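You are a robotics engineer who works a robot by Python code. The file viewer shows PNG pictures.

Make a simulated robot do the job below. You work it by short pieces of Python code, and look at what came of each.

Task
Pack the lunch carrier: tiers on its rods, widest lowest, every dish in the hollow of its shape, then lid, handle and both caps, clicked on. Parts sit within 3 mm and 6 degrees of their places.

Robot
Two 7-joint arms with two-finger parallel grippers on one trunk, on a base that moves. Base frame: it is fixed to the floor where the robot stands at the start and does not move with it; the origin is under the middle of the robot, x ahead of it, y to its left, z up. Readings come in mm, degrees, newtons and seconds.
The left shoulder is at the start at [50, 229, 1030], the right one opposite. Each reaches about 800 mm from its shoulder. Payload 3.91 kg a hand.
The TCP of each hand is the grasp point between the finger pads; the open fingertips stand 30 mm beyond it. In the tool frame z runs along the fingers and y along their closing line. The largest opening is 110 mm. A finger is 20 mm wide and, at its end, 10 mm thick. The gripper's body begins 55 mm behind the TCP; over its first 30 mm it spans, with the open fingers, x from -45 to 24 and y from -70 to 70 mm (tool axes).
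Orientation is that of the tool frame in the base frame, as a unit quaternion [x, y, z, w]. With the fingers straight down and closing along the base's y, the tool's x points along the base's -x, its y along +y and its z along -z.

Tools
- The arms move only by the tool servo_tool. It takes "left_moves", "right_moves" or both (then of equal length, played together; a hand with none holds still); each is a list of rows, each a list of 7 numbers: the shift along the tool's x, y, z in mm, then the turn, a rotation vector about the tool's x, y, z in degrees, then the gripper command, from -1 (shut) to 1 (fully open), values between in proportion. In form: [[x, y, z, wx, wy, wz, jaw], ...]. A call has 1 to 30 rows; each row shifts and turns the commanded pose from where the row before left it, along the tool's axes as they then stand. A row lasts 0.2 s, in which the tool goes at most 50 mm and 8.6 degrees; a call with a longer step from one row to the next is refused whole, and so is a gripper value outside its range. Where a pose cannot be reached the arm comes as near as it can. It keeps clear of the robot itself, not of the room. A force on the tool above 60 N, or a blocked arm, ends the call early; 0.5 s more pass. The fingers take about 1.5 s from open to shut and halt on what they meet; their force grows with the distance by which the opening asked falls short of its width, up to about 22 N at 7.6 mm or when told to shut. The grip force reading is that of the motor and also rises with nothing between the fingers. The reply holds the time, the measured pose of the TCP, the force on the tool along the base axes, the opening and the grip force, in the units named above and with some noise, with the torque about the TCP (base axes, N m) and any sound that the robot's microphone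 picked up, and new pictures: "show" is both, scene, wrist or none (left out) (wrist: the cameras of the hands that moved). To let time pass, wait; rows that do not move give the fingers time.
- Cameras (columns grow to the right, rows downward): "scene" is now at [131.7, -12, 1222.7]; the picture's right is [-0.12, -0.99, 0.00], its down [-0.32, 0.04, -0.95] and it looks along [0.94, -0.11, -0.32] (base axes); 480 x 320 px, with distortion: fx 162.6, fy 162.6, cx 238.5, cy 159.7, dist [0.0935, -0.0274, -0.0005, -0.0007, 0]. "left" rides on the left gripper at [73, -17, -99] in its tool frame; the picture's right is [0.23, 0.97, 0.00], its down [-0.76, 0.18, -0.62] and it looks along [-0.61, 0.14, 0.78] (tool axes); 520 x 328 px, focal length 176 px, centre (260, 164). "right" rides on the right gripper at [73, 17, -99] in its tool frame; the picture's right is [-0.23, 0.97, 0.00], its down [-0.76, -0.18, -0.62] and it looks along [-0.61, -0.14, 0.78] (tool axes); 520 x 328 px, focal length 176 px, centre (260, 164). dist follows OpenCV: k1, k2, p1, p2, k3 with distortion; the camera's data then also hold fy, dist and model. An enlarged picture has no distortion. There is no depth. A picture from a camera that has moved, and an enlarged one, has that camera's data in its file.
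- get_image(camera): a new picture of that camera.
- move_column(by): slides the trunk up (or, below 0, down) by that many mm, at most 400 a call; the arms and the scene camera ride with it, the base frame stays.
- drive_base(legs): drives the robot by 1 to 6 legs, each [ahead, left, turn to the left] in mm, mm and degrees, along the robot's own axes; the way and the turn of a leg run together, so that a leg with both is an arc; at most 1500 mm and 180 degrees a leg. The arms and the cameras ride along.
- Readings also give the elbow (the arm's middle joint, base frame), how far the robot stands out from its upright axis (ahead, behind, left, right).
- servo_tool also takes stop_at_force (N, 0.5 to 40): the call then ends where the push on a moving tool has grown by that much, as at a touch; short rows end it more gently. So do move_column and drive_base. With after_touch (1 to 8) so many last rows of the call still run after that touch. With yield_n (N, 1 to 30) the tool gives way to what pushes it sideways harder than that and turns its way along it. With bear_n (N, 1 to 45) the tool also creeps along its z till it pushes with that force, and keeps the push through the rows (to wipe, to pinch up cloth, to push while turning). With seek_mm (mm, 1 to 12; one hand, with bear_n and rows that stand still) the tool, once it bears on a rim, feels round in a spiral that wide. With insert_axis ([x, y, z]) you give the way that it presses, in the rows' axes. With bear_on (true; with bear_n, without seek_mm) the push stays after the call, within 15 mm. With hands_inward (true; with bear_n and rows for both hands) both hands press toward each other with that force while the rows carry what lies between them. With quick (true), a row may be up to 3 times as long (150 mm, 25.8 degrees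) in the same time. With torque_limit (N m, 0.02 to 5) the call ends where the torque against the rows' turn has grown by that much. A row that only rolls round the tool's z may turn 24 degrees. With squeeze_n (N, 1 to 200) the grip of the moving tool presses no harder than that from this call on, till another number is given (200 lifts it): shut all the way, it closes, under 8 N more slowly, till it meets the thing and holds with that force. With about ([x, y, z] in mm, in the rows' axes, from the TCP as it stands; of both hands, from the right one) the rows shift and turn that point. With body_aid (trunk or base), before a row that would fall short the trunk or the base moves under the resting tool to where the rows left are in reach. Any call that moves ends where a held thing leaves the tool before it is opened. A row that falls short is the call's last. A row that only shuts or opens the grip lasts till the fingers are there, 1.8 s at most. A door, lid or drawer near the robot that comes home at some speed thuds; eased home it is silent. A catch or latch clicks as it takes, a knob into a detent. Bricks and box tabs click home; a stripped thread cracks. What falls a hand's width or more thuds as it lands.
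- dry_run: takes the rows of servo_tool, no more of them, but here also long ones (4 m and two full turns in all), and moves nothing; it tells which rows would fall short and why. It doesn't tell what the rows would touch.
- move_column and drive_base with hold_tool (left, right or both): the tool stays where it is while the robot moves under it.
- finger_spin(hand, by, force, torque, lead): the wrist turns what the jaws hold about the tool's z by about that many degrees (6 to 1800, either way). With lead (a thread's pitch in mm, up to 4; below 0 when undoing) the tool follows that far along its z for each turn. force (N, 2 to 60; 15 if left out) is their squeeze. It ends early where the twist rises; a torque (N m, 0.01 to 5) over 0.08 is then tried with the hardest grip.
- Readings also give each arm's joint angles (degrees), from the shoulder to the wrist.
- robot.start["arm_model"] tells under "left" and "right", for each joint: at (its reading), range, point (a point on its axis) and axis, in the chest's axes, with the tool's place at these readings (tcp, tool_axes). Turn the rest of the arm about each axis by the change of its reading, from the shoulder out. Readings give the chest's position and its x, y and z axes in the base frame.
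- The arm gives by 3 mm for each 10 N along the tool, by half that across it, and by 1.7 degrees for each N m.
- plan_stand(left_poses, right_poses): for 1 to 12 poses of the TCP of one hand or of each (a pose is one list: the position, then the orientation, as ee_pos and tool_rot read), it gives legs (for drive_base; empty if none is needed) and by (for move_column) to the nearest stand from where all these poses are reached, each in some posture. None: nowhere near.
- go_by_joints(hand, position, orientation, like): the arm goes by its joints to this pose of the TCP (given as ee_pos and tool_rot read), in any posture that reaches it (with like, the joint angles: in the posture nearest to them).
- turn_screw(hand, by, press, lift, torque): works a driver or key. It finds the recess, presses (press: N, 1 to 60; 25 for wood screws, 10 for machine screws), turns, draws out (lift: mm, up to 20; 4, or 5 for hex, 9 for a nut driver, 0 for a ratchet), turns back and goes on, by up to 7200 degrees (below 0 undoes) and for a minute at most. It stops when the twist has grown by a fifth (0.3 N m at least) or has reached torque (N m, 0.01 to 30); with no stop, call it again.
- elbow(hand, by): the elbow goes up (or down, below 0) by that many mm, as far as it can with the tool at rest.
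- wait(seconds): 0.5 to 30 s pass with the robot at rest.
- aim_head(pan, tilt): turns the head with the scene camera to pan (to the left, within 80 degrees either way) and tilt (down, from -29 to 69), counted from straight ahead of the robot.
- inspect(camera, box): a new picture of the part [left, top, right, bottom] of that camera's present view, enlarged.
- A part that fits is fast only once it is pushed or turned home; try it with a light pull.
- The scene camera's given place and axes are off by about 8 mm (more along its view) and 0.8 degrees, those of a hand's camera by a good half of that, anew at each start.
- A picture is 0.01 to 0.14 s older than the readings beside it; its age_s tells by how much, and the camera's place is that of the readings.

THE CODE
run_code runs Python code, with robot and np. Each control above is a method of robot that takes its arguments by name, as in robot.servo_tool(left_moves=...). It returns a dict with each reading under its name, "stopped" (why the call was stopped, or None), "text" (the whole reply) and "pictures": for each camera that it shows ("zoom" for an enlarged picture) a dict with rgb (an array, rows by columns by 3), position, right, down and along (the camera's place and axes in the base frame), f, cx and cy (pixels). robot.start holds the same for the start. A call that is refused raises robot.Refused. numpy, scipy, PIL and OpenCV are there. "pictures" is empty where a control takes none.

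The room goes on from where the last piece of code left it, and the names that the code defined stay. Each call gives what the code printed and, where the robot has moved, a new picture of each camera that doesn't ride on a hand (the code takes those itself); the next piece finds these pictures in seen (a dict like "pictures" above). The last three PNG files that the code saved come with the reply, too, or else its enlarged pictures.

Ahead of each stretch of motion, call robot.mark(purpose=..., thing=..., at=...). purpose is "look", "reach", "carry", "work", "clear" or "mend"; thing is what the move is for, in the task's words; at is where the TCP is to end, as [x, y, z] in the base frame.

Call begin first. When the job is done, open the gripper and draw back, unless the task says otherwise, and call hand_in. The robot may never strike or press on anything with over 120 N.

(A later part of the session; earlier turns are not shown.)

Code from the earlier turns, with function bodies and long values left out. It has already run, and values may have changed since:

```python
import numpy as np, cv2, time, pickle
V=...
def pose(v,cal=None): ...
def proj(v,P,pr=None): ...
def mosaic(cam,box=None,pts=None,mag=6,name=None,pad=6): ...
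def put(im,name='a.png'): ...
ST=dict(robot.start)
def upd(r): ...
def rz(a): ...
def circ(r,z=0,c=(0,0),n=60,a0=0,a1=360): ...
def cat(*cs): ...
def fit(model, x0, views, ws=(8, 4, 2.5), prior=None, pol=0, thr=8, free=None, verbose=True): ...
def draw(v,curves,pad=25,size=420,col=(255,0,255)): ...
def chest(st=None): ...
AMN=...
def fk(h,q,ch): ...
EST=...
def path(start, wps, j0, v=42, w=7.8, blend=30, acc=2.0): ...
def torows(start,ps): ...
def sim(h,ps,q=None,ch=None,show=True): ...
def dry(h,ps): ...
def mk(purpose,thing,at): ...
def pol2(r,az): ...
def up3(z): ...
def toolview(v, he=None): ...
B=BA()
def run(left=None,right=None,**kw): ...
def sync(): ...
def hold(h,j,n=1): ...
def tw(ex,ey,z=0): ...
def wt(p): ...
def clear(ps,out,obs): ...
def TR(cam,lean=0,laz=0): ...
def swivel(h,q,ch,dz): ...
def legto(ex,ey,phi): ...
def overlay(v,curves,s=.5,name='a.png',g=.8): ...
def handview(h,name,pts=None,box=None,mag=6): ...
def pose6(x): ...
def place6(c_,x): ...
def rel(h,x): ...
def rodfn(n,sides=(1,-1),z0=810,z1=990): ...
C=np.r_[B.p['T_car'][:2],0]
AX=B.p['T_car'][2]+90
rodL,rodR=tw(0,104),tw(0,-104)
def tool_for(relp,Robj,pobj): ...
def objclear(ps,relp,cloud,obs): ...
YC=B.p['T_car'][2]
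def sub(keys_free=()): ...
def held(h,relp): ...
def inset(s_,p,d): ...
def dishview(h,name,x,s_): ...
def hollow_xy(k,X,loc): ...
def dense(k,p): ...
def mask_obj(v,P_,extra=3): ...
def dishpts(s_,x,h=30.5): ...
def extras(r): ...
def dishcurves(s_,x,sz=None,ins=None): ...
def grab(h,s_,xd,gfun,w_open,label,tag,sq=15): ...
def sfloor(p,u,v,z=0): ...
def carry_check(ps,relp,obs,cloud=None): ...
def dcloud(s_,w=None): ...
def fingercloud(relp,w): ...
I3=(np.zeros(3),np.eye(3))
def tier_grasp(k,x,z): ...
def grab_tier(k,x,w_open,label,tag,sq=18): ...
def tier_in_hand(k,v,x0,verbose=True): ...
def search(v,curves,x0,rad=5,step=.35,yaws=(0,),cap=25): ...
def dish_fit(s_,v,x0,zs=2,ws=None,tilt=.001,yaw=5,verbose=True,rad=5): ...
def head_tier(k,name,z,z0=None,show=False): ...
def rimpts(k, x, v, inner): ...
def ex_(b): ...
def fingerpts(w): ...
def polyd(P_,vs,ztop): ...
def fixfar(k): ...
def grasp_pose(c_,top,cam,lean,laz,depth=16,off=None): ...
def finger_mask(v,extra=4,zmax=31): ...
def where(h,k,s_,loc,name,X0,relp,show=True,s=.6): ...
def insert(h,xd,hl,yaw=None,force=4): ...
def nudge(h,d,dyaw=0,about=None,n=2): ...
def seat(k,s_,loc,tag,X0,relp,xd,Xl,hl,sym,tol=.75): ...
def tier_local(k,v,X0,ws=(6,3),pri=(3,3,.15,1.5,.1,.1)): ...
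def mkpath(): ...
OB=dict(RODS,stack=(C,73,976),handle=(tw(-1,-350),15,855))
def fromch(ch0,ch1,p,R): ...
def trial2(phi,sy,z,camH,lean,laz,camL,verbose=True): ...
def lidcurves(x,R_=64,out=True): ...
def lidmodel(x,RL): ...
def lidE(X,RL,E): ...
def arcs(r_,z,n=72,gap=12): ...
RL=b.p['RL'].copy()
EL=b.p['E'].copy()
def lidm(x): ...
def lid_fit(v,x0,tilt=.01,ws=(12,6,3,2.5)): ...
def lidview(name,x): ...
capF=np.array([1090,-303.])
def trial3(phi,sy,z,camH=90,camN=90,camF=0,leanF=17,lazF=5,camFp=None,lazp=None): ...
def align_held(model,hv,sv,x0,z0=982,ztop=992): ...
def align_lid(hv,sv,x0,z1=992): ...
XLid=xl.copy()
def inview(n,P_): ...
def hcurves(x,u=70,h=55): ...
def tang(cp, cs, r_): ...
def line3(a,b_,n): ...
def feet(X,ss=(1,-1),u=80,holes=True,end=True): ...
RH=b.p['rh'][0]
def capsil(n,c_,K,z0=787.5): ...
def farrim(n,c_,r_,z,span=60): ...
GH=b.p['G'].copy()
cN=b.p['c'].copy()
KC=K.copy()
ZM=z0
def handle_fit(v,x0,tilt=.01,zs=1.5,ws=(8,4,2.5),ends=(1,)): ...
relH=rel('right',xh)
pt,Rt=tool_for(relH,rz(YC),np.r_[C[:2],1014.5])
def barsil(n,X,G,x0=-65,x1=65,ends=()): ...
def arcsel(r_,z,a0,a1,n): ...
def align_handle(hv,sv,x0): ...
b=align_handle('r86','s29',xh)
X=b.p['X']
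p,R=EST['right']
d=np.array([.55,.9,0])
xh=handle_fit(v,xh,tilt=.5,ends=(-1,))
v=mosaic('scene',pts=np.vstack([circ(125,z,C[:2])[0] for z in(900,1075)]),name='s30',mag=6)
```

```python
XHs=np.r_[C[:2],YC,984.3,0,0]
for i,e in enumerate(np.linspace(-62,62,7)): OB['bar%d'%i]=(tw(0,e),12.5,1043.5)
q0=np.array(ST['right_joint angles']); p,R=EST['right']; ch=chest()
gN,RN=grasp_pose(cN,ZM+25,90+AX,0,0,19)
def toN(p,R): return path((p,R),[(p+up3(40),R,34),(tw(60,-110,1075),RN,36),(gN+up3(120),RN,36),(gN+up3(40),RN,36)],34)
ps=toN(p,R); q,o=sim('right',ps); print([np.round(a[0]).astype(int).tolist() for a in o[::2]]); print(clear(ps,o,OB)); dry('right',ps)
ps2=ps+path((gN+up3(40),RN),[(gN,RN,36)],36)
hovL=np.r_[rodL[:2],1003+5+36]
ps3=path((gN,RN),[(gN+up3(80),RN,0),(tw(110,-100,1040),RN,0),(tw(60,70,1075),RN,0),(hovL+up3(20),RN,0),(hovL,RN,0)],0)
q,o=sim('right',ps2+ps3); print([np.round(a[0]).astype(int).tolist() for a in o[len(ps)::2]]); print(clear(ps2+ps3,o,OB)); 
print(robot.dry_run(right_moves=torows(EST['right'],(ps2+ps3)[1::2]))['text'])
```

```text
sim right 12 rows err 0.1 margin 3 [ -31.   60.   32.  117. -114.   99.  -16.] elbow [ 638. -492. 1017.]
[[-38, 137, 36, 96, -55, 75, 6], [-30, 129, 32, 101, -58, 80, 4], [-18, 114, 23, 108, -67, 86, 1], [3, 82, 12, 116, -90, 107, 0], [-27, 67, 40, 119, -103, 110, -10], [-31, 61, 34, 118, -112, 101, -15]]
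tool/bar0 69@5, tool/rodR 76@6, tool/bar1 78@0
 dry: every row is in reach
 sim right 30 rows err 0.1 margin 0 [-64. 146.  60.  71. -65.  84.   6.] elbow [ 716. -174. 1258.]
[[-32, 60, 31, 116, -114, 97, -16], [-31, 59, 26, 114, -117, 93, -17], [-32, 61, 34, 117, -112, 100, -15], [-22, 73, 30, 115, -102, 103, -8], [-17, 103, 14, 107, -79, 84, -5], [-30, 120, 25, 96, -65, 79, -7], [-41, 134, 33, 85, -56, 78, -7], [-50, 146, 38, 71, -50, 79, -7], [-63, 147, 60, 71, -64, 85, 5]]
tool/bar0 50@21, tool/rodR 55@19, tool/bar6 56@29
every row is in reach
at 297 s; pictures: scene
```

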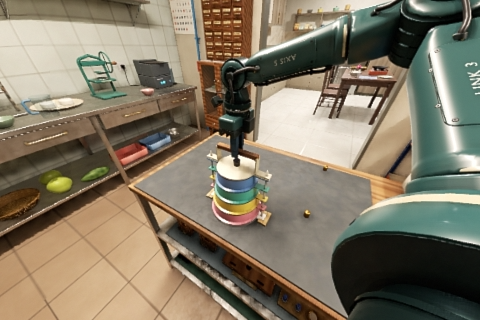

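```python
mk('clear','handle',p+up3(40)); r=run(right=hold('right',34))
mk('reach','near cap',gN); ps=toN(*EST['right'])
r=run(right=ps); print(r['right_elbow'])
def capcurves(n,x,top=True):
    # x: 6-pose of the cap's foot centre
    R_,t=pose6(x); cp=R_.T@(pose(V[n])[0]-t); d=np.hypot(*cp[:2]); a0=np.degrees(np.arctan2(cp[1],cp[0])); al=np.degrees(np.arccos(min(1,KC[0]/d)))
    o=[line3(pol2(KC[0],a0+s*al)+up3(2),pol2(KC[0],a0+s*al)+up3(20),8) for s in(1,-1)]
    o+=[arcsel(KC[0],0,a0-65,a0+65,14),arcsel(KC[0],KC[1],a0+115,a0+245,14)]
    if top: o+=[arcsel(KC[0]-.2,KC[1],a0-65,a0+65,14)]
    return place6(cat(*o),x)
def capview(name,x,pad=8):
    return handview('right',name,pts=np.vstack([circ(9+pad,x[3]+dz,x[:2])[0] for dz in(-pad,25+pad/2)]))
def cap_fit(name,x0,zs=1.5,tilt=.01,rad=4,top=False):
    v=V[name]; v.pop('adj',None); f=lambda x:[capcurves(name,x,top)+(0,)]
    x=search(v,f,x0,rad) if rad else x0
    return fit(lambda x,v:f(x),x,[v],ws=(6,4,2.5),thr=8,prior=[5,5,.001,zs,tilt,tilt])
xc=np.r_[cN,0,ZM,0,0]; v=capview('r88',xc,12); xc=cap_fit('r88',xc,rad=6); overlay(v,[capcurves('r88',xc)],s=1.5)
```

```text
right t=297.2 p=[738.6, 20.2, 1052.2] F=[0.5, 0.0, -0.5] M=[-0.01, 0.0, 0.01] w=34.1 g=0.0 q=[-40, 137, 35, 97, -56, 73, 7]
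   tcp [ 739.2   20.2 1051.9] off [ 0. -0. -0.] [-0.   -0.01  0.  ]
right t=300.2 p=[783.2, -229.6, 864.1] F=[0.7, 0.3, 0.0] M=[0.0, 0.01, -0.01] w=35.3 g=0.0 q=[-37, 65, 34, 117, -111, 94, -13]
   tcp [ 783.5 -231.3  864.5] off [ 0.1 -0.3  0.5] [-0.57 -0.07  0.09]
[648.6, -498.8, 1042.0]
fit [784.65, -230.93, 0.0, 789.71, 0.0, -0.0] n [41] / 44 med 0.15
at 300 s; pictures: scene, a.png
```

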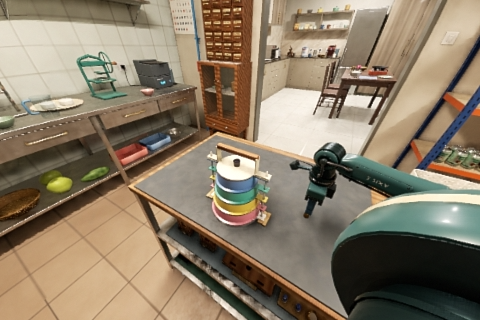

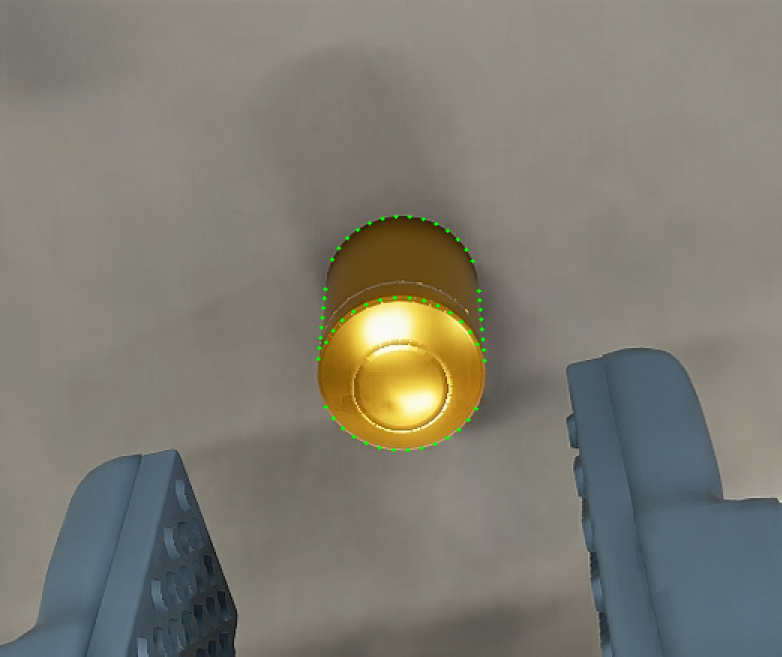

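```python
xc=cap_fit('r88',np.r_[xc[:3],ZM+.5,0,0],zs=.5,rad=3)
g,Rg=grasp_pose(xc,xc[3]+25,90+AX,0,0,18); mk('reach','near cap',g)
r=run(right=path(EST['right'],[(g,Rg,32)],35,v=22))
v=capview('r89',xc); xc=cap_fit('r89',xc,zs=1); rc=rel('right',xc); print(rc[0]); overlay(v,[capcurves('r89',xc)],s=1.2)
if np.abs(rc[0][:2]).max()<2.5 and 34<rc[0][2]<40:
    mk('work','grip the near cap',g); r=run(right=hold('right',0),squeeze_n=200)
    p,R=EST['right']; xc[:2]+=R[:2,1]*((p-xc[[0,1,3]])@R[:,1])
    v=capview('r90',xc); xc=cap_fit('r90',xc,zs=.5,rad=2); relC=rel('right',xc); print(relC[0]); overlay(v,[capcurves('r90',xc)],s=1.2,name='b.png')
```

```text
fit [784.64, -230.94, 0.0, 789.68, 0.0, -0.0] n [41] / 44 med 0.17
right t=301.2 p=[785.9, -230.9, 826.0] F=[0.4, 0.0, -0.3] M=[0.03, 0.03, 0.02] w=32.4 g=0.0 q=[-36, 64, 27, 114, -113, 88, -15]
   tcp [ 785.1 -231.3  825.8] off [ 0.5 -0.4 -0.8] [0.22 0.19 0.14]
fit [784.88, -230.22, 0.0, 788.68, 0.0, -0.0] n [39] / 44 med 0.13
[ 0.9  -0.28 37.16]
right t=302.0 p=[786.0, -230.8, 826.1] F=[-0.1, -0.3, -0.1] M=[0.01, 0.02, 0.0] w=17.2 g=21.9 q=[-36, 64, 27, 114, -113, 88, -15]
   tcp [ 785.2 -231.2  825.9] off [0.1 0.1 0.1] [ 0.03 -0.02 -0.01]
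fit [785.43, -230.36, 0.0, 788.76, 0.0, -0.0] n [20] / 44 med 0.05
[ 0.76  0.17 37.14]
at 302 s; pictures: scene, a.png, b.png
```

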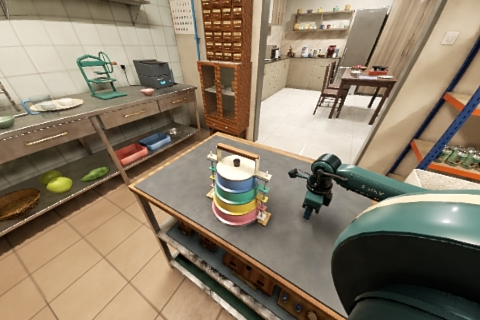

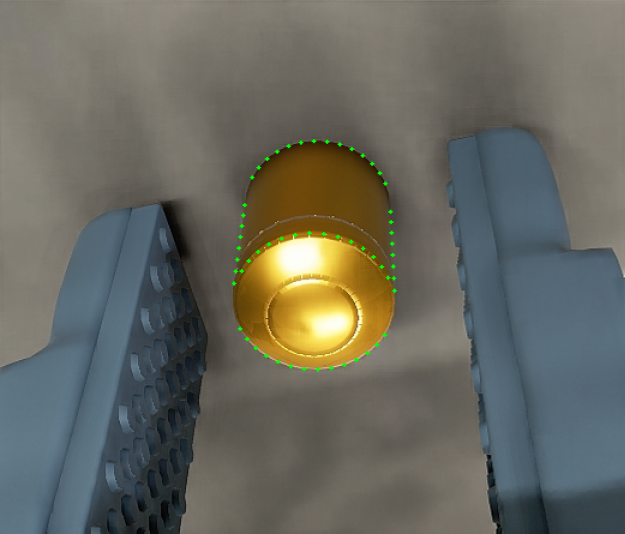

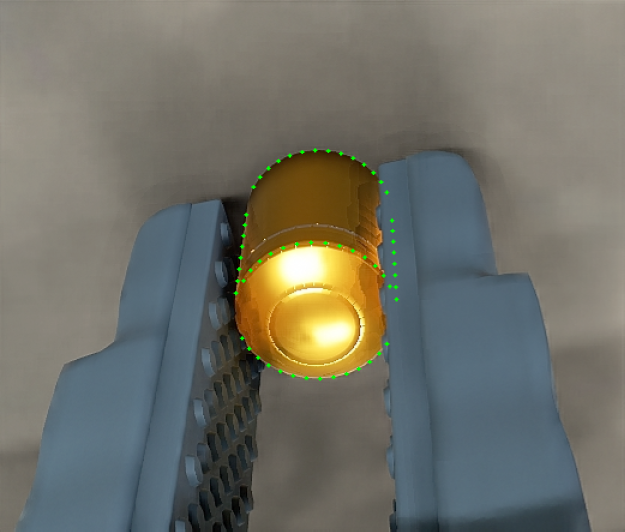

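```python
ccloud=np.vstack([circ(9,z,n=8)[0] for z in(0,25)]+[np.array([(a,b_,7) for a in(-19,19) for b_ in(-19,19)],float)])
p,R=EST['right']; pt,Rt=tool_for(relC,I3,np.r_[rodL[:2],1010]); mk('carry','near cap',pt-up3(25))
ps=path((p,R),[(p+up3(60),R,0),(tw(98,-150,1040),Rt,0),(tw(66,20,1082),Rt,0),(tw(14,108,1078),Rt,0),(pt,Rt,0)],0)
print(objclear(ps,relC,ccloud,OB))
if carry_check(ps,relC,OB):
    r=run(right=ps); print(r['right_elbow'])
    xc=held('right',relC)
    v=handview('right','r91',box=[170,60,350,225]); xc=cap_fit('r91',xc,zs=.5,rad=2); print(rel('right',xc)[0])
    overlay(v,[capcurves('r91',xc),feet(XHs),rodfn('r91',sides=(-1,),z0=985,z1=995)(B.p['T_car'],B.p['half'],B.p['rr'])],s=.9)
    v=mosaic('scene',pts=np.vstack([circ(125,z,C[:2])[0] for z in(900,1075)]),name='s31',mag=6); overlay(v,[capcurves('s31',xc),feet(XHs)],s=1.5,name='b.png')
```

```text
Traceback (most recent call last):
  File "code156", line 2, in <module>
    p,R=EST['right']; pt,Rt=tool_for(relC,I3,np.r_[rodL[:2],1010]); mk('carry','near cap',pt-up3(25))
                            ~~~~~~~~^^^^^^^^^^^^^^^^^^^^^^^^^^^^^^
  File "code35", line 7, in tool_for
    t,Rr=relp; R=Robj@Rr.T; return np.array(pobj,float)-R@t,R
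                 ~~~~^~~~~
ValueError: setting an array element with a sequence. The requested array has an inhomogeneous shape after 2 dimensions. The detected shape was (2, 3) + inhomogeneous part.
at 302 s; pictures: none, as the robot has not moved
```

```python
p,R=EST['right']; pt,Rt=tool_for(relC,np.eye(3),np.r_[rodL[:2],1010]); mk('carry','near cap',pt-up3(25))
ps=path((p,R),[(p+up3(60),R,0),(tw(98,-150,1040),Rt,0),(tw(66,20,1082),Rt,0),(tw(14,108,1078),Rt,0),(pt,Rt,0)],0)
oc=objclear(ps,relC,ccloud,OB); print(oc)
if carry_check(ps,relC,OB) and min(oc[:-2])>15:
    r=run(right=ps); print(r['right_elbow'])
    xc=held('right',relC)
    v=handview('right','r91',box=[170,60,350,225]); xc=cap_fit('r91',xc,zs=.5,rad=2); print(rel('right',xc)[0])
    overlay(v,[capcurves('r91',xc),feet(XHs),rodfn('r91',sides=(-1,),z0=985,z1=995)(B.p['T_car'],B.p['half'],B.p['rr'])],s=.9)
    v=mosaic('scene',pts=np.vstack([circ(125,z,C[:2])[0] for z in(900,1075)]),name='s31',mag=6); overlay(v,[capcurves('s31',xc),feet(XHs)],s=1.5,name='b.png')
```

```text
[135, 133, 122, 107, 93, 82, 71, 51, 46, 38, 28, 14, 5, 11, 9]
 sim right 15 rows err 0.1 margin 0 [-63. 146.  60.  71. -64.  84.   6.] elbow [ 715. -175. 1260.]
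tool/bar6 58@14, tool/bar5 59@14, tool/bar4 63@14 | j2 [64, 65, 69, 76, 84, 92, 102, 113, 121, 129, 136, 142, 145, 146, 146]
 dry: every row is in reach
at 302 s; pictures: scene
```

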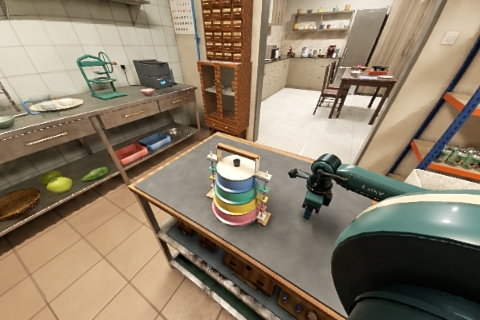

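```python
ps=path((p,R),[(p+up3(60),R,0),(tw(98,-150,1040),Rt,0),(tw(72,30,1086),Rt,0),(tw(14,112,1086),Rt,0),(pt,Rt,0)],0)
ccloud=np.vstack([circ(9,z,n=8)[0] for z in(0,25)]+[np.array([(a,b_,7) for a in(-19,0,19) for b_ in(-10,10)],float)@rz(AX).T])
print(objclear(ps,relC,ccloud,OB))
ps_=ps+[(pt-up3(z),Rt,0) for z in(10,20,32)]
print(robot.dry_run(right_moves=torows(EST['right'],ps_))['text'])
q,o=sim('right',ps_)
rng0=AMN['right']['rng'].copy(); AMN['right']['rng']=rng0+np.array([-40,40])
for dz in(-60,-30,0,30,60,90):
    try:
        qq=swivel('right',q,chest(),dz); qq=qq[0] if isinstance(qq,tuple) else qq; print(dz,np.round(qq),np.round(fk('right',qq,chest())[2][3]))
    except Exception as e: print(e)
AMN['right']['rng']=rng0
```

```text
[141, 140, 130, 115, 101, 90, 79, 62, 51, 49, 44, 33, 15, 23, 20, 9]
every row is in reach
 sim right 19 rows err 0.1 margin 0 [-66. 146.  58.  73. -65.  80.   6.] elbow [ 719. -174. 1249.]
-60 [-81. 142.  84.  73. -83.  92.  10.] [ 735. -178. 1190.]
-30 [-73. 143.  71.  73. -74.  86.   8.] [ 729. -178. 1220.]
0 [-66. 146.  58.  73. -65.  80.   6.] [ 719. -174. 1249.]
30 [-60. 150.  45.  73. -55.  74.   3.] [ 703. -165. 1278.]
60 [-54. 157.  31.  73. -41.  67.  -4.] [ 677. -150. 1308.]
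90 [-49. 169.  11.  73. -17.  60. -17.] [ 628. -117. 1337.]
at 302 s; pictures: scene
```

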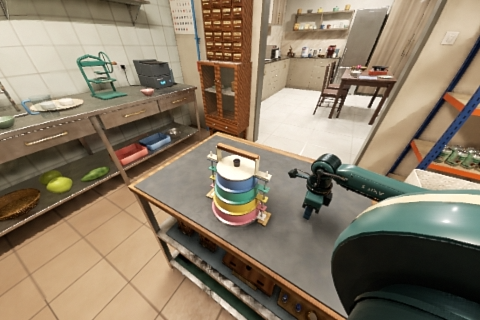

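```python
p,R=EST['right']; mk('carry','near cap',pt-up3(25))
ps=path((p,R),[(p+up3(60),R,0),(tw(98,-190,1050),Rt,0)],0)
assert carry_check(ps,relC,OB)
r=run(right=ps); print(r['right_elbow'])
x_,y_,hd=ST['robot x, y, heading']; e0=wt(np.array([x_,y_,0])); leg=legto(-464,e0[1]+85,hd-AX); print(e0,leg)
r=upd(robot.drive_base(legs=[leg])); sync(); print(r['stopped'],wt(np.r_[r['robot x, y, heading'][:2],0]),wt(EST['right'][0]))
ps=path(EST['right'],[(tw(72,30,1088),Rt,0),(tw(14,113,1088),Rt,0),(pt,Rt,0)],0)
oc=objclear(ps,relC,ccloud,OB); print(oc)
if carry_check(ps,relC,OB) and min(oc[:-2])>13:
    r=run(right=ps); print(r['right_elbow'])
    xc=held('right',relC)
    v=handview('right','r91',box=[170,60,350,225]); xc=cap_fit('r91',xc,zs=.5,rad=2); print(rel('right',xc)[0])
    overlay(v,[capcurves('r91',xc),feet(XHs),rodfn('r91',sides=(-1,),z0=985,z1=995)(B.p['T_car'],B.p['half'],B.p['rr'])],s=.9)
    v=mosaic('scene',pts=np.vstack([circ(125,z,C[:2])[0] for z in(900,1075)]),name='s31',mag=6); overlay(v,[capcurves('s31',xc),feet(XHs)],s=1.5,name='b.png')
```

```text
sim right 8 rows err 0.0 margin 6 [-25.  87.  44. 111. -85. 109.  -5.] elbow [ 708. -453. 1141.]
tool/rodR 86@3, tool/stack 92@1, tool/bar0 103@3 | j2 [64, 64, 67, 70, 75, 80, 84, 86]
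 dry: every row is in reach
right t=304.1 p=[800.3, -183.2, 1052.2] F=[-0.1, -0.5, -0.5] M=[-0.02, 0.02, 0.01] w=17.2 g=22.0 q=[-23, 87, 43, 110, -85, 109, -5]
   tcp [ 800.5 -183.7 1051.1] off [-0.  -0.3  1.1] [ 0.01  0.12 -0.29]
[708.3, -451.5, 1144.4]
[-463.5  -304.76    0.  ] [77.18499492900168, 35.60510479998759, 0.0]
None [-466.93 -215.69    0.  ] [  97.1  -107.49 1051.06]
[59, 52, 51, 44, 32, 16, 25, 20, 9]
 sim right 9 rows err 0.1 margin 9 [-48. 136.  45.  94. -61.  77.   9.] elbow [ 735. -173. 1293.]
tool/bar6 58@8, tool/bar5 59@8, tool/bar4 63@8 | j2 [90, 99, 109, 117, 124, 130, 136, 136, 135]
 dry: every row is in reach
right t=307.8 p=[756.0, 122.6, 1047.7] F=[-0.2, -0.1, -0.6] M=[-0.02, 0.01, -0.01] w=17.2 g=21.8 q=[-49, 135, 46, 93, -62, 78, 9]
   tcp [ 756.4  122.8 1047.3] off [1.1 0.4 0.2] [ 0.03  0.07 -0.29]
[735.6, -171.7, 1290.6]
fit [756.31, 123.24, -0.29, 1009.23, 0.03, 0.07] n [21] / 44 med 0.09
[ 0.31  0.03 38.07]
at 308 s; pictures: scene, a.png, b.png
```

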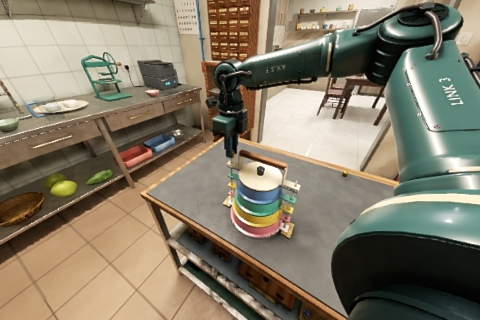

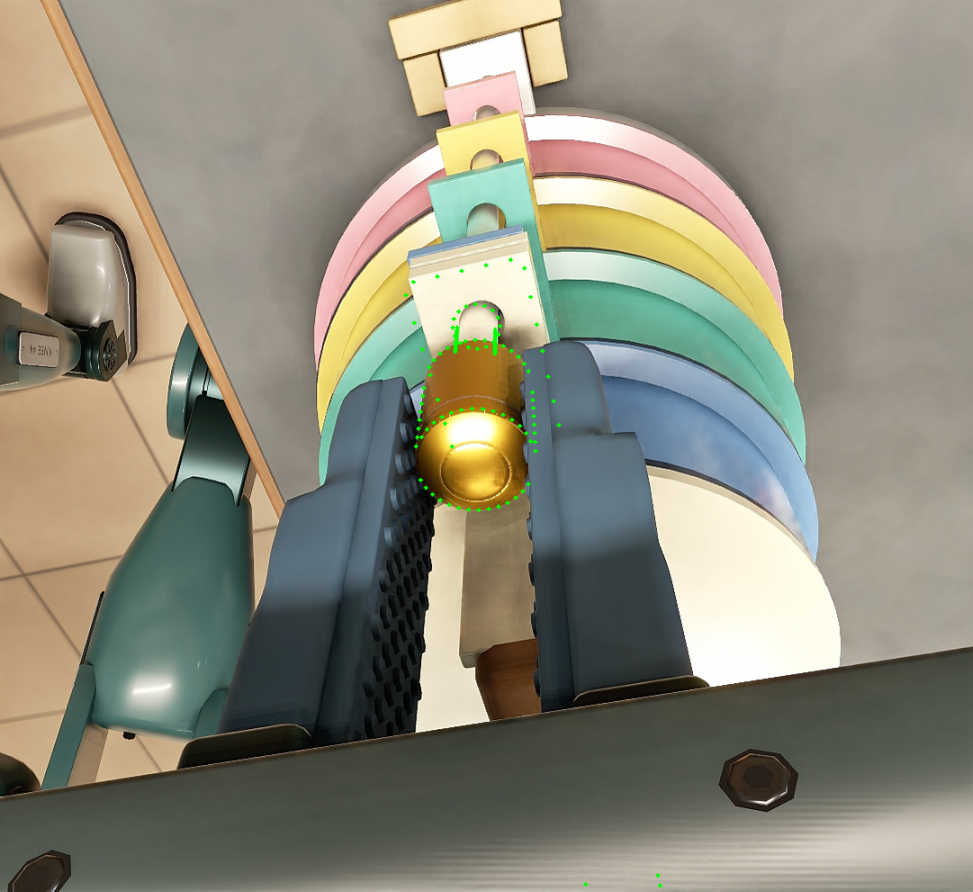

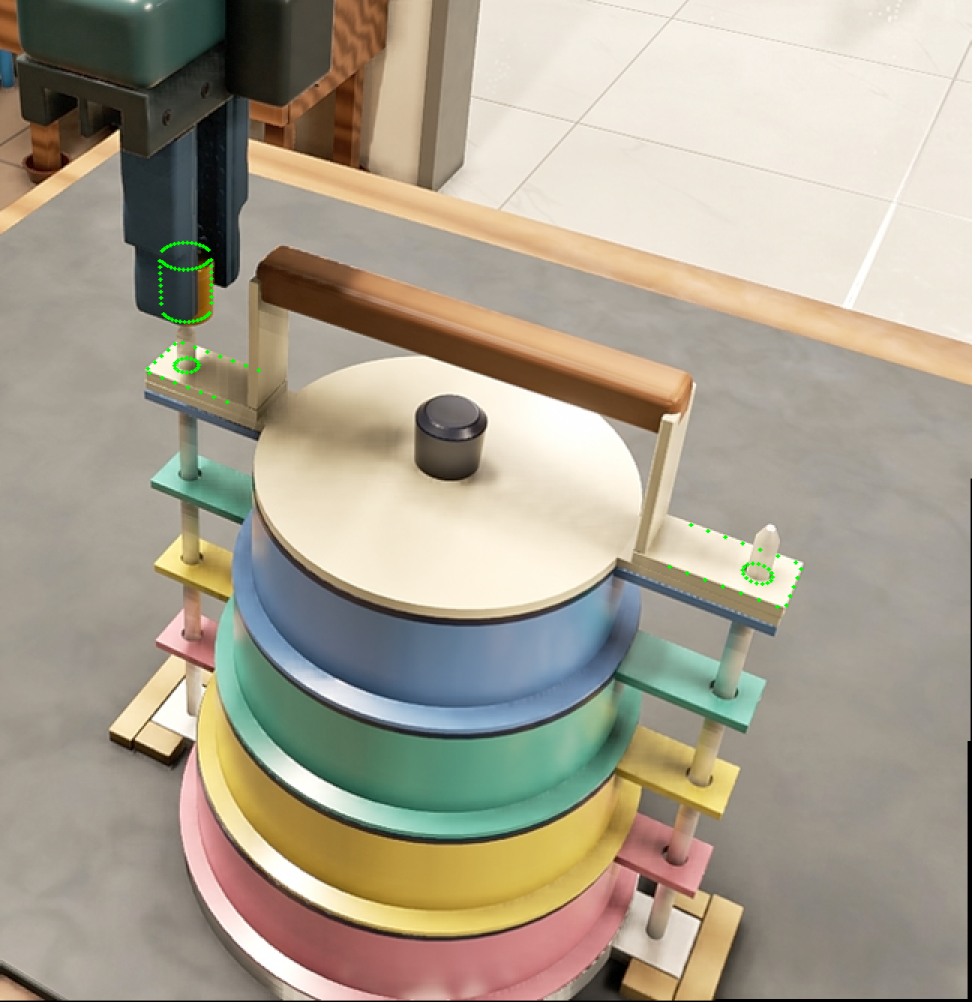

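```python
relC=rel('right',xc)
def align_cap(hv,sv,x0,s,hand_foot,head_cap=None):
    b=sub(); b.add('X',x0,sig=[5,5,.001,5,.2,.2]); b.add('XH',XHs,sig=[.4,.4,.2,.6,.05,.05]); b.add('XL',XLid,sig=[.8,.8,.3,.8,.05,.05])
    for n in(hv,sv): V[n].pop('adj',None)
    b.edge(hv,['X'],lambda X:capcurves(hv,X,False),thr=8,name='cap')
    b.edge(hv,['XH'],lambda X:place6(hand_foot,X),thr=6,name='foot')
    b.edge(hv,['T_car','half','rr'],rodfn(hv,sides=(s,),z0=986,z1=993),thr=6,name='rod')
    if head_cap: b.edge(sv,['X'],head_cap,thr=10,name='cap')
    b.edge(sv,['XH'],lambda X:cat(barsil(sv,X,GH,-60,60),place6(cat(line3((85,11.04,0),(97,11.04,0),4),line3((-115.1,-9,0),(-115.1,9,0),5),line3((115.1,-9,0),(115.1,9,0),5)),X)),thr=12,name='handle')
    b.edge(sv,['T_car','half','rr'],rodfn(sv,z0=810,z1=965),thr=10,name='rod')
    for w_ in(12,6,4,2.5): b.refresh(w_); b.solve(3,cs=max(1,w_/4))
    b.show(['X','v_']); b.resid(); rod=rodR if s==1 else rodL; print('offset to rod',b.p['X'][:2]-rod[:2],'table',rz(-AX)[:2,:2]@(b.p['X'][:2]-rod[:2]))
    for n in(hv,sv): V[n]['adj']=b.p['v_'+n].copy()
    return b
hf=cat(line3((-115.1,-9,0),(-115.1,9,0),10),line3((-113,11.04,0),(-100,11.04,0),7),line3((-113,-11.04,0),(-100,-11.04,0),7))
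def hc(X):
    R_,t=pose6(X); cp=R_.T@(pose(V['s31'])[0]-t); a0=np.degrees(np.arctan2(cp[1],cp[0]))
    return place6(cat(arcsel(KC[0],0,a0-10,a0+70,10),line3(pol2(KC[0],a0+89)+up3(2),pol2(KC[0],a0+89)+up3(12),6)),X)
b=align_cap('r91','s31',xc,-1,hf,hc)
X=b.p['X']
put(np.hstack([draw(V['r91'],[capcurves('r91',X),place6(hf,b.p['XH']),rodfn('r91',sides=(-1,),z0=986,z1=993)(B.p['T_car'],B.p['half'],B.p['rr'])],size=600,col=(0,255,0)),draw(V['s31'],[hc(X),place6(hf,b.p['XH']),rodfn('s31',sides=(-1,),z0=950,z1=995)(B.p['T_car'],B.p['half'],B.p['rr'])],size=600,col=(0,255,0))]),'a.png')
```

```text
X [755.3, 122.28, -0.29, 1008.38, 0.04, 0.03] +- [0.13, 0.2, 0.0, 0.54, 0.19, 0.2]
XH [737.8, 20.9, -100.16, 984.52, -0.01, 0.0] +- [0.23, 0.19, 0.11, 0.5, 0.05, 0.05]
XL [737.98, 21.11, -100.1, 979.8, 0.01, 0.15] +- [0.8, 0.8, 0.3, 0.8, 0.05, 0.05]
v_r91 [-0.94, -0.87, -0.69, -0.0, 0.0, -0.0] +- [0.17, 0.25, 0.62, 0.04, 0.04, 0.04]
v_s31 [0.03, 0.1, -0.14, 0.01, 0.01, -0.01] +- [0.5, 0.5, 0.61, 0.05, 0.05, 0.05]
{'r91:cap': (21, 0.12), 'r91:foot': (24, 0.13), 'r91:rod': (28, 0.29), 's31:cap': (16, 0.16), 's31:handle': (46, 0.15), 's31:rod': (44, 0.23)}
offset to rod [-0.14 -0.92] table [ 0.02 -0.93]
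at 308 s; pictures: a.png
```

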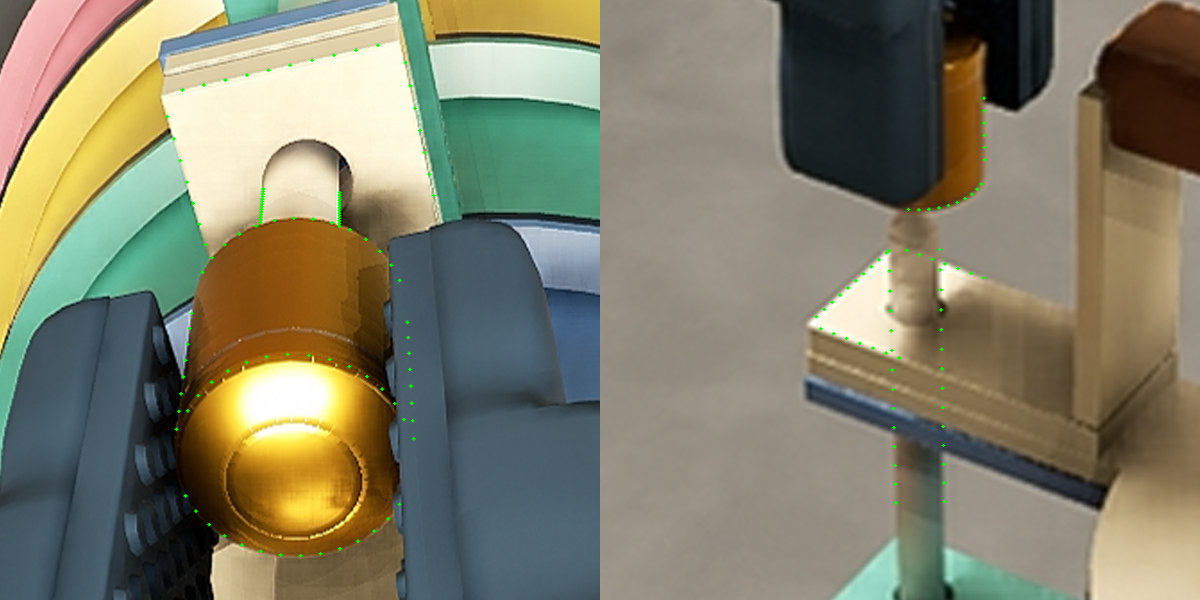

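```python
X=b.p['X']; p,R=EST['right']; d=np.array([.14,.92,0]); pseat=p+d+up3(984.5-X[3])
mk('carry','near cap',pseat)
r=run(right=[(p+d+up3(z-X[3]),R,0) for z in(1005.5,1002,999,996,993,990.5,988,986,984,982.5)],stop_at_force=5)
print(r['text'][:900]); print('above seat',EST['right'][0]-pseat)
def caplook(tag,s=-1):
    rod=rodR if s==1 else rodL
    xc=held('right',relC); v=handview('right','r'+tag,box=[190,70,330,200]); xc=cap_fit('r'+tag,xc,zs=3,tilt=.5,rad=2); print('rel',rel('right',xc)[0])
    u=mosaic('scene',pts=np.vstack([circ(35,z,rod[:2])[0] for z in(965,1035)]),name='s'+tag,mag=6)
    put(np.hstack([draw(v,[(np.vstack([circ(18,z,rod[:2])[0] for z in(980,1012)]),)],size=600,pad=0,col=(0,255,0)),draw(u,[(np.vstack([circ(24,z,rod[:2],n=2)[0] for z in(968,1030)]),)],size=600,pad=0,col=(0,255,0))]),'a.png'); return xc
xc=caplook('92')
```

```text
STOPPED: stopped in row 10 (right hand): the force on the tool changed by as much as was asked; the comm
right t=310.5 p=[756.6, 123.2, 1026.0] F=[-0.9, -0.9, 0.8] M=[-0.04, -0.04, 0.01] w=17.2 g=21.8 q=[-50, 135, 45, 94, -63, 75, 10]
   tcp [ 755.4  122.6 1024.5] off [-1.1 -1.1  3.1] [-0.02 -0.02  0.06]
t: 310.5
left_ee_pos: [276.3, 301.7, 1156.6]
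left_tool_rot: [-0.463, 0.886, 0.001, 0.0]
left_ft_force: [0.3, 0.6, 0.0]
left_moment: [0.02, 0.01, -0.03]
left_grip_width: 110.0
left_gripper_force: 0.1
left_joint angles: [-21.4, 138.0, 44.4, 113.8, 135.1, -83.3, 48.8]
left_elbow: [-18.9, 256.5, 1365.1]
right_ee_pos: [756.6, 123.2, 1026.0]
right_tool_rot: [0.767, 0.642, 0.0, -0.003]
right_ft_force: [-0.9, -0.9, 0.8]
right_moment: [-0.04, -0.04, 0.01]
right_grip_width: 17.2
right_gripper_force: 21.8
right_joint angles: [-50.5, 135.3, 45.1, 93.8, -62.9, 74.8, 9.8]
right_elbow: [738.4, -168.7, 1284.9]
right joints allow a turn about the tool's z of: [170.0, -180.0]
trunk travel left (down, up): [-369.0, 134.0]
robot x, y, heading: [239.9, -109.5, 55.3]
stands out: [585.0, 295.0, 499.0, 511.0]
chest position: [243.3, -113.0, 1148.9]
chest axes: [[0.572, 0.8203, 0.0001], [-0.8203, 0.572, 0.0], [-
above seat [-1.14 -1.09  1.1 ]
fit [756.06, 124.06, -0.23, 988.38, -0.08, -0.59] n [20] / 44 med 0.20
rel [ 1.43  0.57 36.14]
at 311 s; pictures: scene, a.png
```

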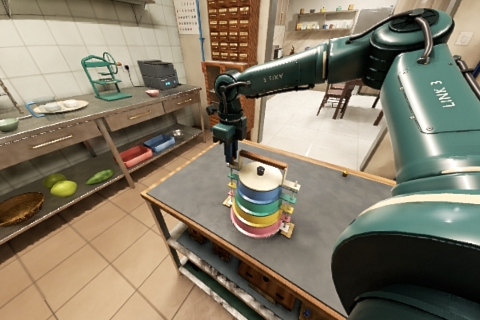

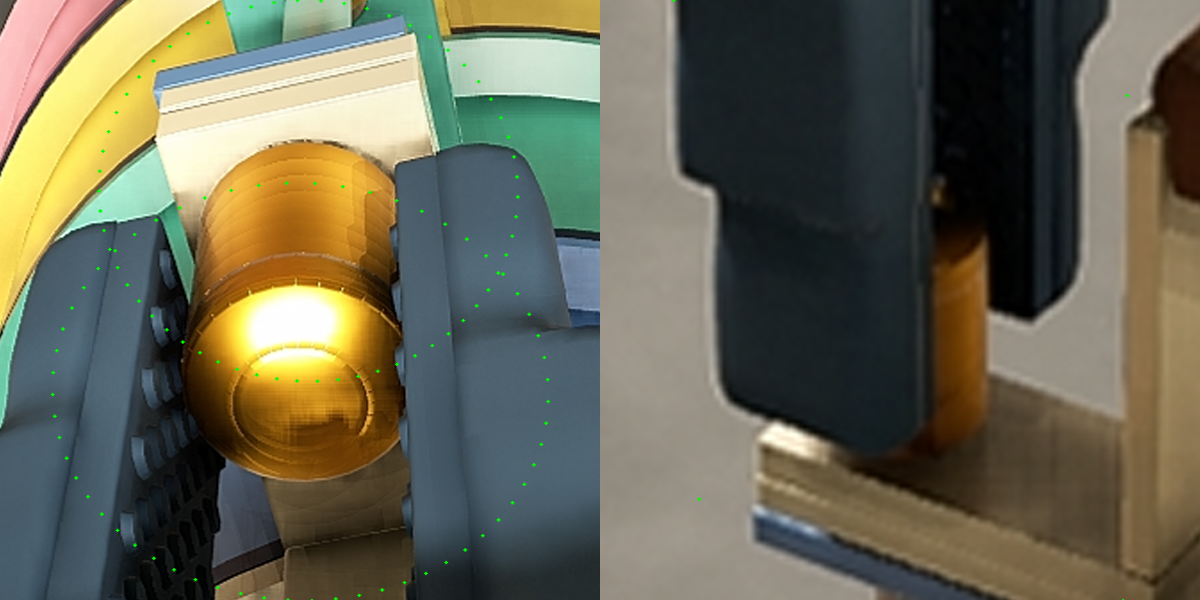

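```python
print(r['text'][900:]); print([k for k in r if k not in robot.start])
def toolcrop(n,size=500,span=22):
    v=V[n]; u=toolview(v); c0=proj(u,np.array([[0,0,25.]]))[0]; s=size/(2*span*np.linalg.norm(proj(u,np.array([[0,1,25.]]))[0]-c0))
    M=np.array([[s,0,size/2-s*c0[0]],[0,s,size/2-s*c0[1]]]); return cv2.warpAffine(v['img'],M,(size,size),flags=cv2.INTER_CUBIC)
ims=[toolcrop(n) for n in('r90','r91','r92')]
im=np.hstack(ims)
for y in range(50,500,50): im[y,::4]=(0,255,0)
put(im,'a.png')
```

```text
0.0001, -0.0001, 1.0]]
head pan, tilt: [-34.9, 35.1]
stopped in row 10 (right hand): the force on the tool changed by as much as was asked; the commanded pose now lies on the row's line, as far along as the tool got
['stopped in row 10 (right hand)']
at 311 s; pictures: a.png
```

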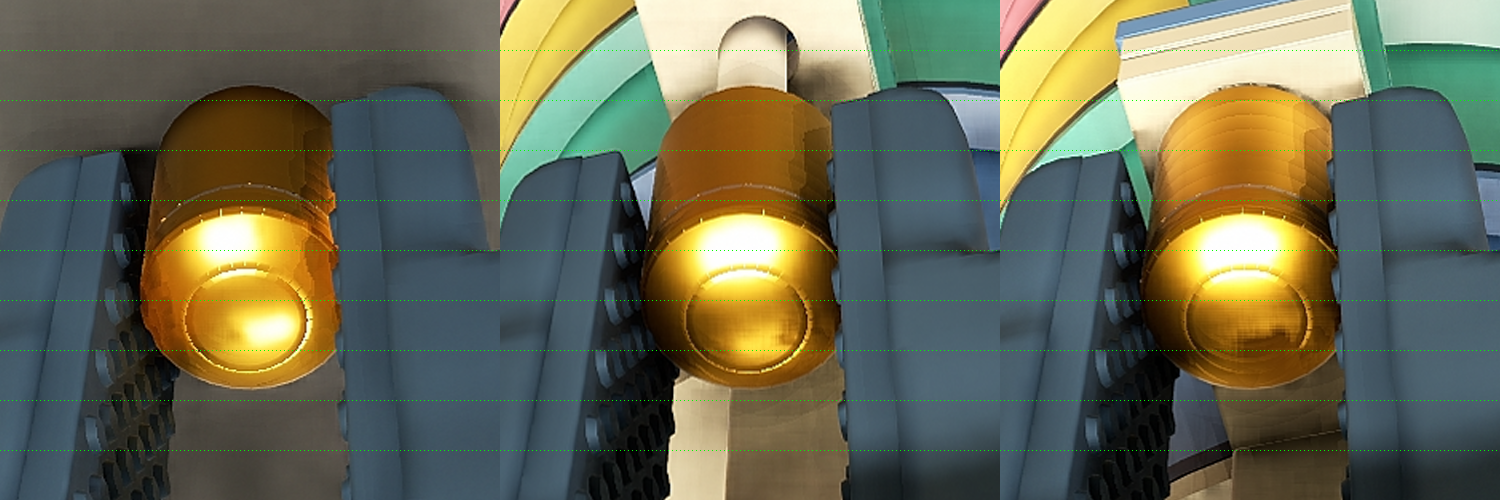

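```python
p,R=EST['right']; p_touch=p.copy(); zt=r['right_ee_pos'][2]; mk('work','press the near cap home',p-up3(2))
r=run(right=[(p-up3(z),R,0) for z in(1.5,3,4.5,6,7.5)],stop_at_force=18)
print(r['text'][r['text'].find('head pan'):]); print('dz',r['right_ee_pos'][2]-zt)
xc=caplook('93')
im=np.hstack([toolcrop(n) for n in('r92','r93')])
for y in range(50,500,50): im[y,::4]=(0,255,0)
put(im,'b.png')
```

```text
extra: {'heard': 'snap'}
right t=311.9 p=[756.6, 123.8, 1024.5] F=[3.3, -2.1, 13.1] M=[-0.08, -0.08, 0.01] w=17.1 g=21.7 q=[-50, 135, 45, 94, -63, 74, 10]
   tcp [ 756.   122.9 1023.6] off [0.6 0.3 6.5] [ 0.24 -0.34  0.02]
head pan, tilt: [-34.9, 35.1]
heard: snap
dz -1.5
fit [756.3, 123.68, -0.22, 986.93, 0.26, -0.26] n [20] / 44 med 0.06
rel [ 0.5   0.13 36.62]
at 312 s; pictures: scene, a.png, b.png
```

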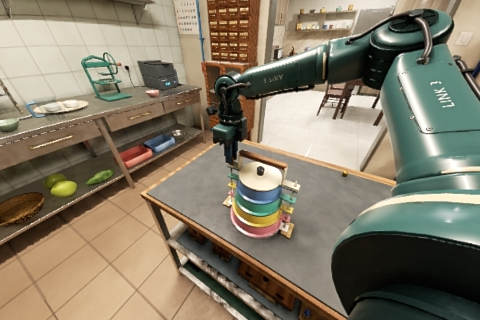

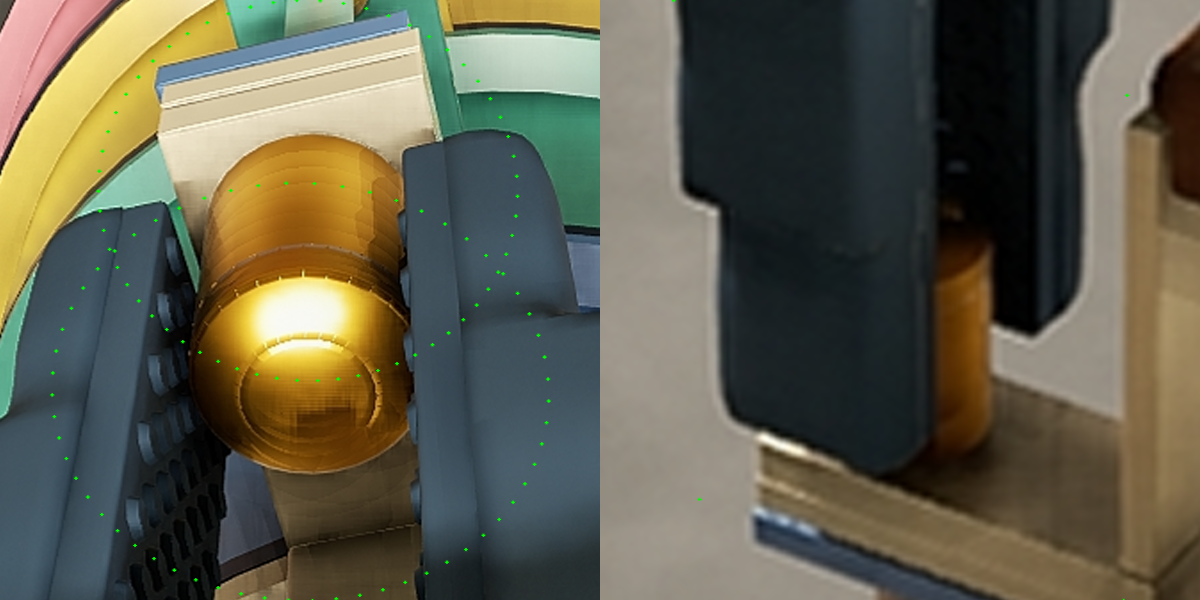

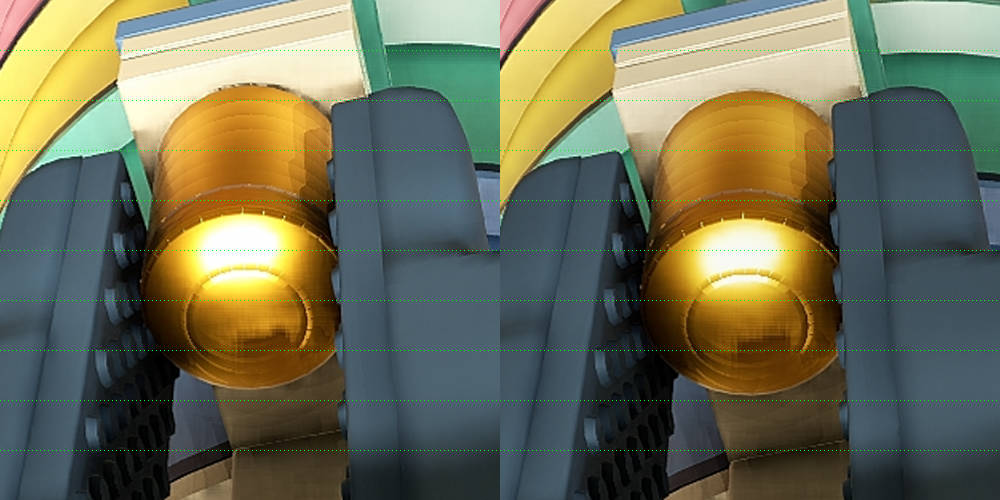

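```python
p,R=EST['right']; mk('work','light pull on the near cap',p+up3(1)); z_in=r['right_ee_pos'][2]
r=run(right=[(p+up3(z),R,0) for z in(3,6,7.3,7.3,7.3,7.3)])
print(r['text'][r['text'].find('head pan'):]); print('dz',r['right_ee_pos'][2]-z_in)
xc=caplook('94')
im=np.hstack([toolcrop(n) for n in('r93','r94')])
for y in range(50,500,50): im[y,::4]=(0,255,0)
put(im,'b.png')
```

```text
right t=313.1 p=[756.7, 123.9, 1024.4] F=[2.1, 0.6, -2.2] M=[0.04, -0.06, -0.01] w=17.1 g=21.9 q=[-50, 135, 45, 94, -63, 74, 10]
   tcp [ 754.9  123.4 1022.6] off [-1.1  0.5 -8.3] [-0.16  0.29  0.07]
head pan, tilt: [-34.9, 35.1]
dz -0.09999999999990905
fit [755.02, 124.12, -0.15, 986.24, 0.09, 0.0] n [20] / 44 med 0.08
rel [ 0.58  0.16 36.36]
at 313 s; pictures: scene, a.png, b.png
```

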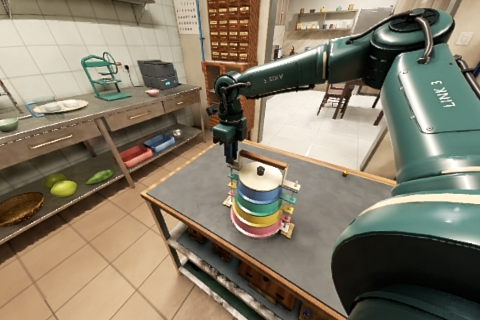

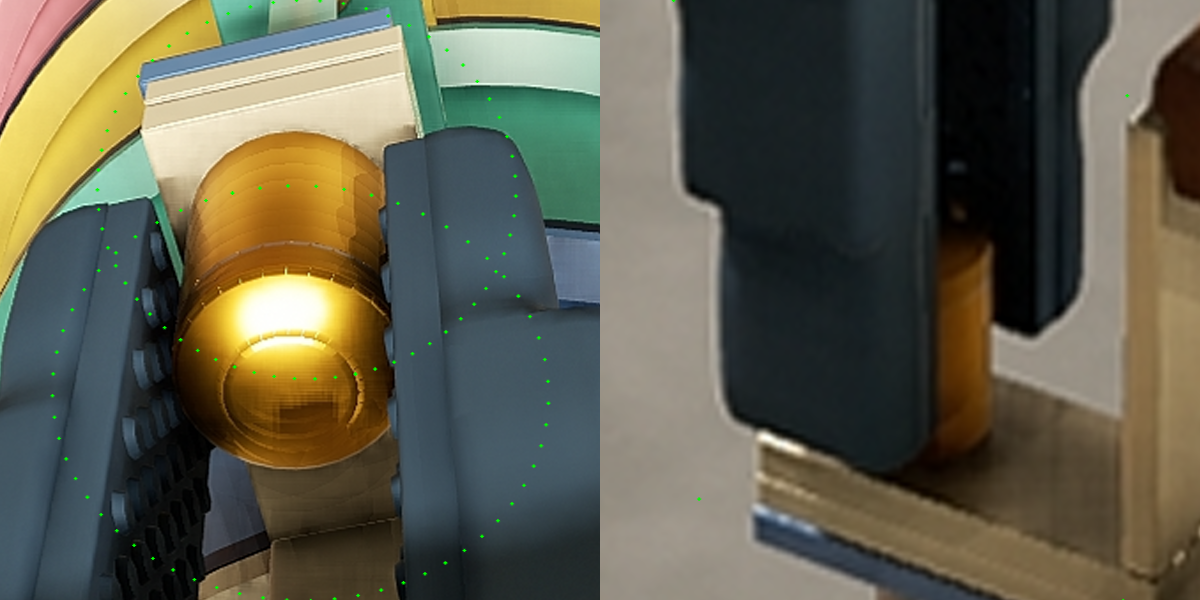

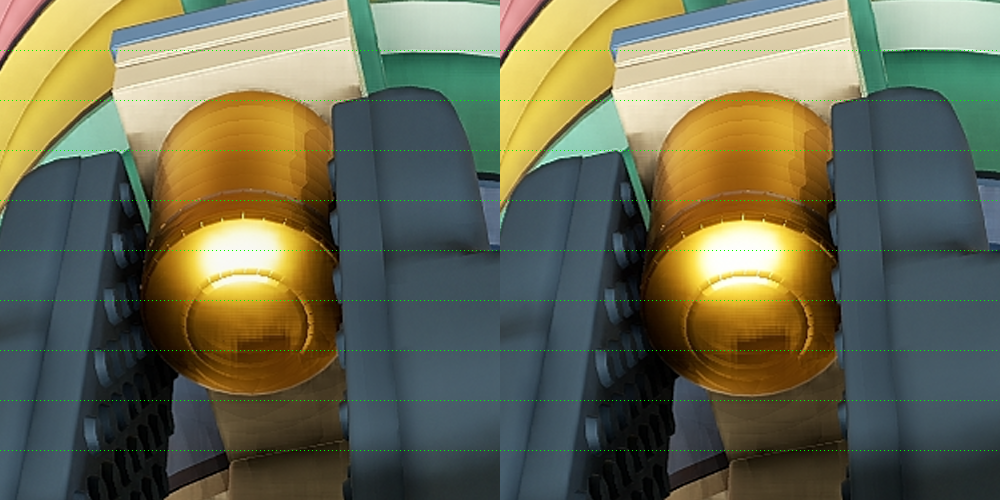

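```python
v=mosaic('scene',pts=np.vstack([circ(25,z,capF)[0] for z in(780,825)]),name='s32',mag=6)
b2=sub(); b2.add('c',capF,sig=[6,6]); b2.add('z0',[ZM],sig=[.5])
for n in('s25','s32','s21'):
    if inview(n,np.r_[capF,800][None])[0]:
        b2.edge(n,['c','z0'],(lambda n:lambda c_,z0:capsil(n,c_,KC,z0[0]))(n),thr=10,name='cap')
for w_ in(12,8,4,2.5): b2.refresh(w_); b2.solve(3,cs=max(1,w_/4))
cF=b2.p['c'].copy(); print(cF,b2.sd['c'],wt(np.r_[cF,0])); b2.resid()
put(np.hstack([draw(V[n],[capsil(n,cF,KC,ZM)],size=400,col=(0,255,0)) for n in('s25','s32')]),'a.png')
OB['capL']=(rodL,9,1010)
p,R=EST['right']; q0=np.array(ST['right_joint angles']); print('shoulder',wt(fk('right',q0,chest())[2][1]))
def toF(p,R,lean,laz,via):
    gF,RF=grasp_pose(cF,ZM+25,laz+AX,lean,laz+AX,17,off=3.5); pre=gF-25*RF[:,2]+up3(16)
    return gF,RF,pre,path((p,R),[(p+up3(34),R,30),(tw(55,104,1066),R,32)]+via+[(pre-45*RF[:,2]+up3(15),RF,34),(pre,RF,34)],30)
for lean,laz,via in[(22,0,[]),(22,0,[(tw(170,-200,1000),TR(40,8,0),34)]),(22,10,[(tw(130,-200,1000),TR(45,5,0),34)]),(25,0,[(tw(200,-200,960),TR(30,15,0),34)])]:
    gF,RF,pre,ps=toF(p,R,lean,laz,via); ps2=ps+[(gF,RF,34)]
    q,o=sim('right',ps2); print([np.round(a[0][:3]).astype(int).tolist() for a in o[::2]],clear(ps2,o,OB)); print(robot.dry_run(right_moves=torows(EST['right'],ps2))['text'])
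```

```text
[1096.46 -306.29] [1.63 0.98] [ 410.87 -259.24    0.  ]
{'s25:cap': (26, 0.03), 's32:cap': (26, 0.05), 's21:cap': (26, 0.07)}
shoulder [-233.8  -269.41 1148.53]
 sim right 19 rows err 0.1 margin 12 [  15.   70.   -6.   41. -118.   61.   24.] elbow [ 725. -332. 1051.]
[[-49, 135, 45], [-48, 133, 45], [-43, 123, 39], [-36, 111, 32], [-28, 98, 27], [-21, 85, 28], [-21, 77, 33], [-20, 75, 33], [-6, 78, 8], [15, 70, -6]] tool/bar6 48@0, tool/bar3 48@5, tool/bar5 48@0
every row is in reach
 sim right 20 rows err 0.1 margin 1 [  14.   70.   -4.   41. -120.   62.   24.] elbow [ 724. -331. 1048.]
[[-49, 135, 45], [-48, 133, 45], [-39, 121, 38], [-26, 104, 30], [-12, 79, 32], [-28, 68, 54], [-28, 66, 53], [-25, 69, 46], [-15, 75, 26], [1, 75, 5]] tool/bar0 41@6, tool/bar1 43@6, tool/bar2 48@6
every row is in reach
 sim right 21 rows err 0.1 margin 0 [  13.   73.  -12.   41. -106.   57.   12.] elbow [ 725. -340. 1063.]
[[-49, 135, 45], [-48, 133, 45], [-39, 121, 38], [-26, 104, 31], [-12, 77, 33], [-38, 67, 61], [-39, 65, 61], [-37, 67, 56], [-32, 73, 46], [-19, 83, 10], [13, 73, -12]] tool/bar0 36@7, tool/bar1 42@7, tool/bar2 43@6
every row is in reach
 sim right 20 rows err 0.0 margin 6 [   9.   63.   15.   47. -135.   65.   23.] elbow [ 711. -331. 1018.]
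[[-49, 135, 45], [-48, 133, 45], [-41, 122, 38], [-30, 107, 30], [-16, 84, 27], [-19, 65, 42], [-22, 60, 48], [-17, 62, 44], [-8, 66, 33], [0, 65, 23]] tool/bar1 27@6, tool/bar2 32@6, tool/bar0 32@6
every row is in reach
at 313 s; pictures: scene, a.png
```

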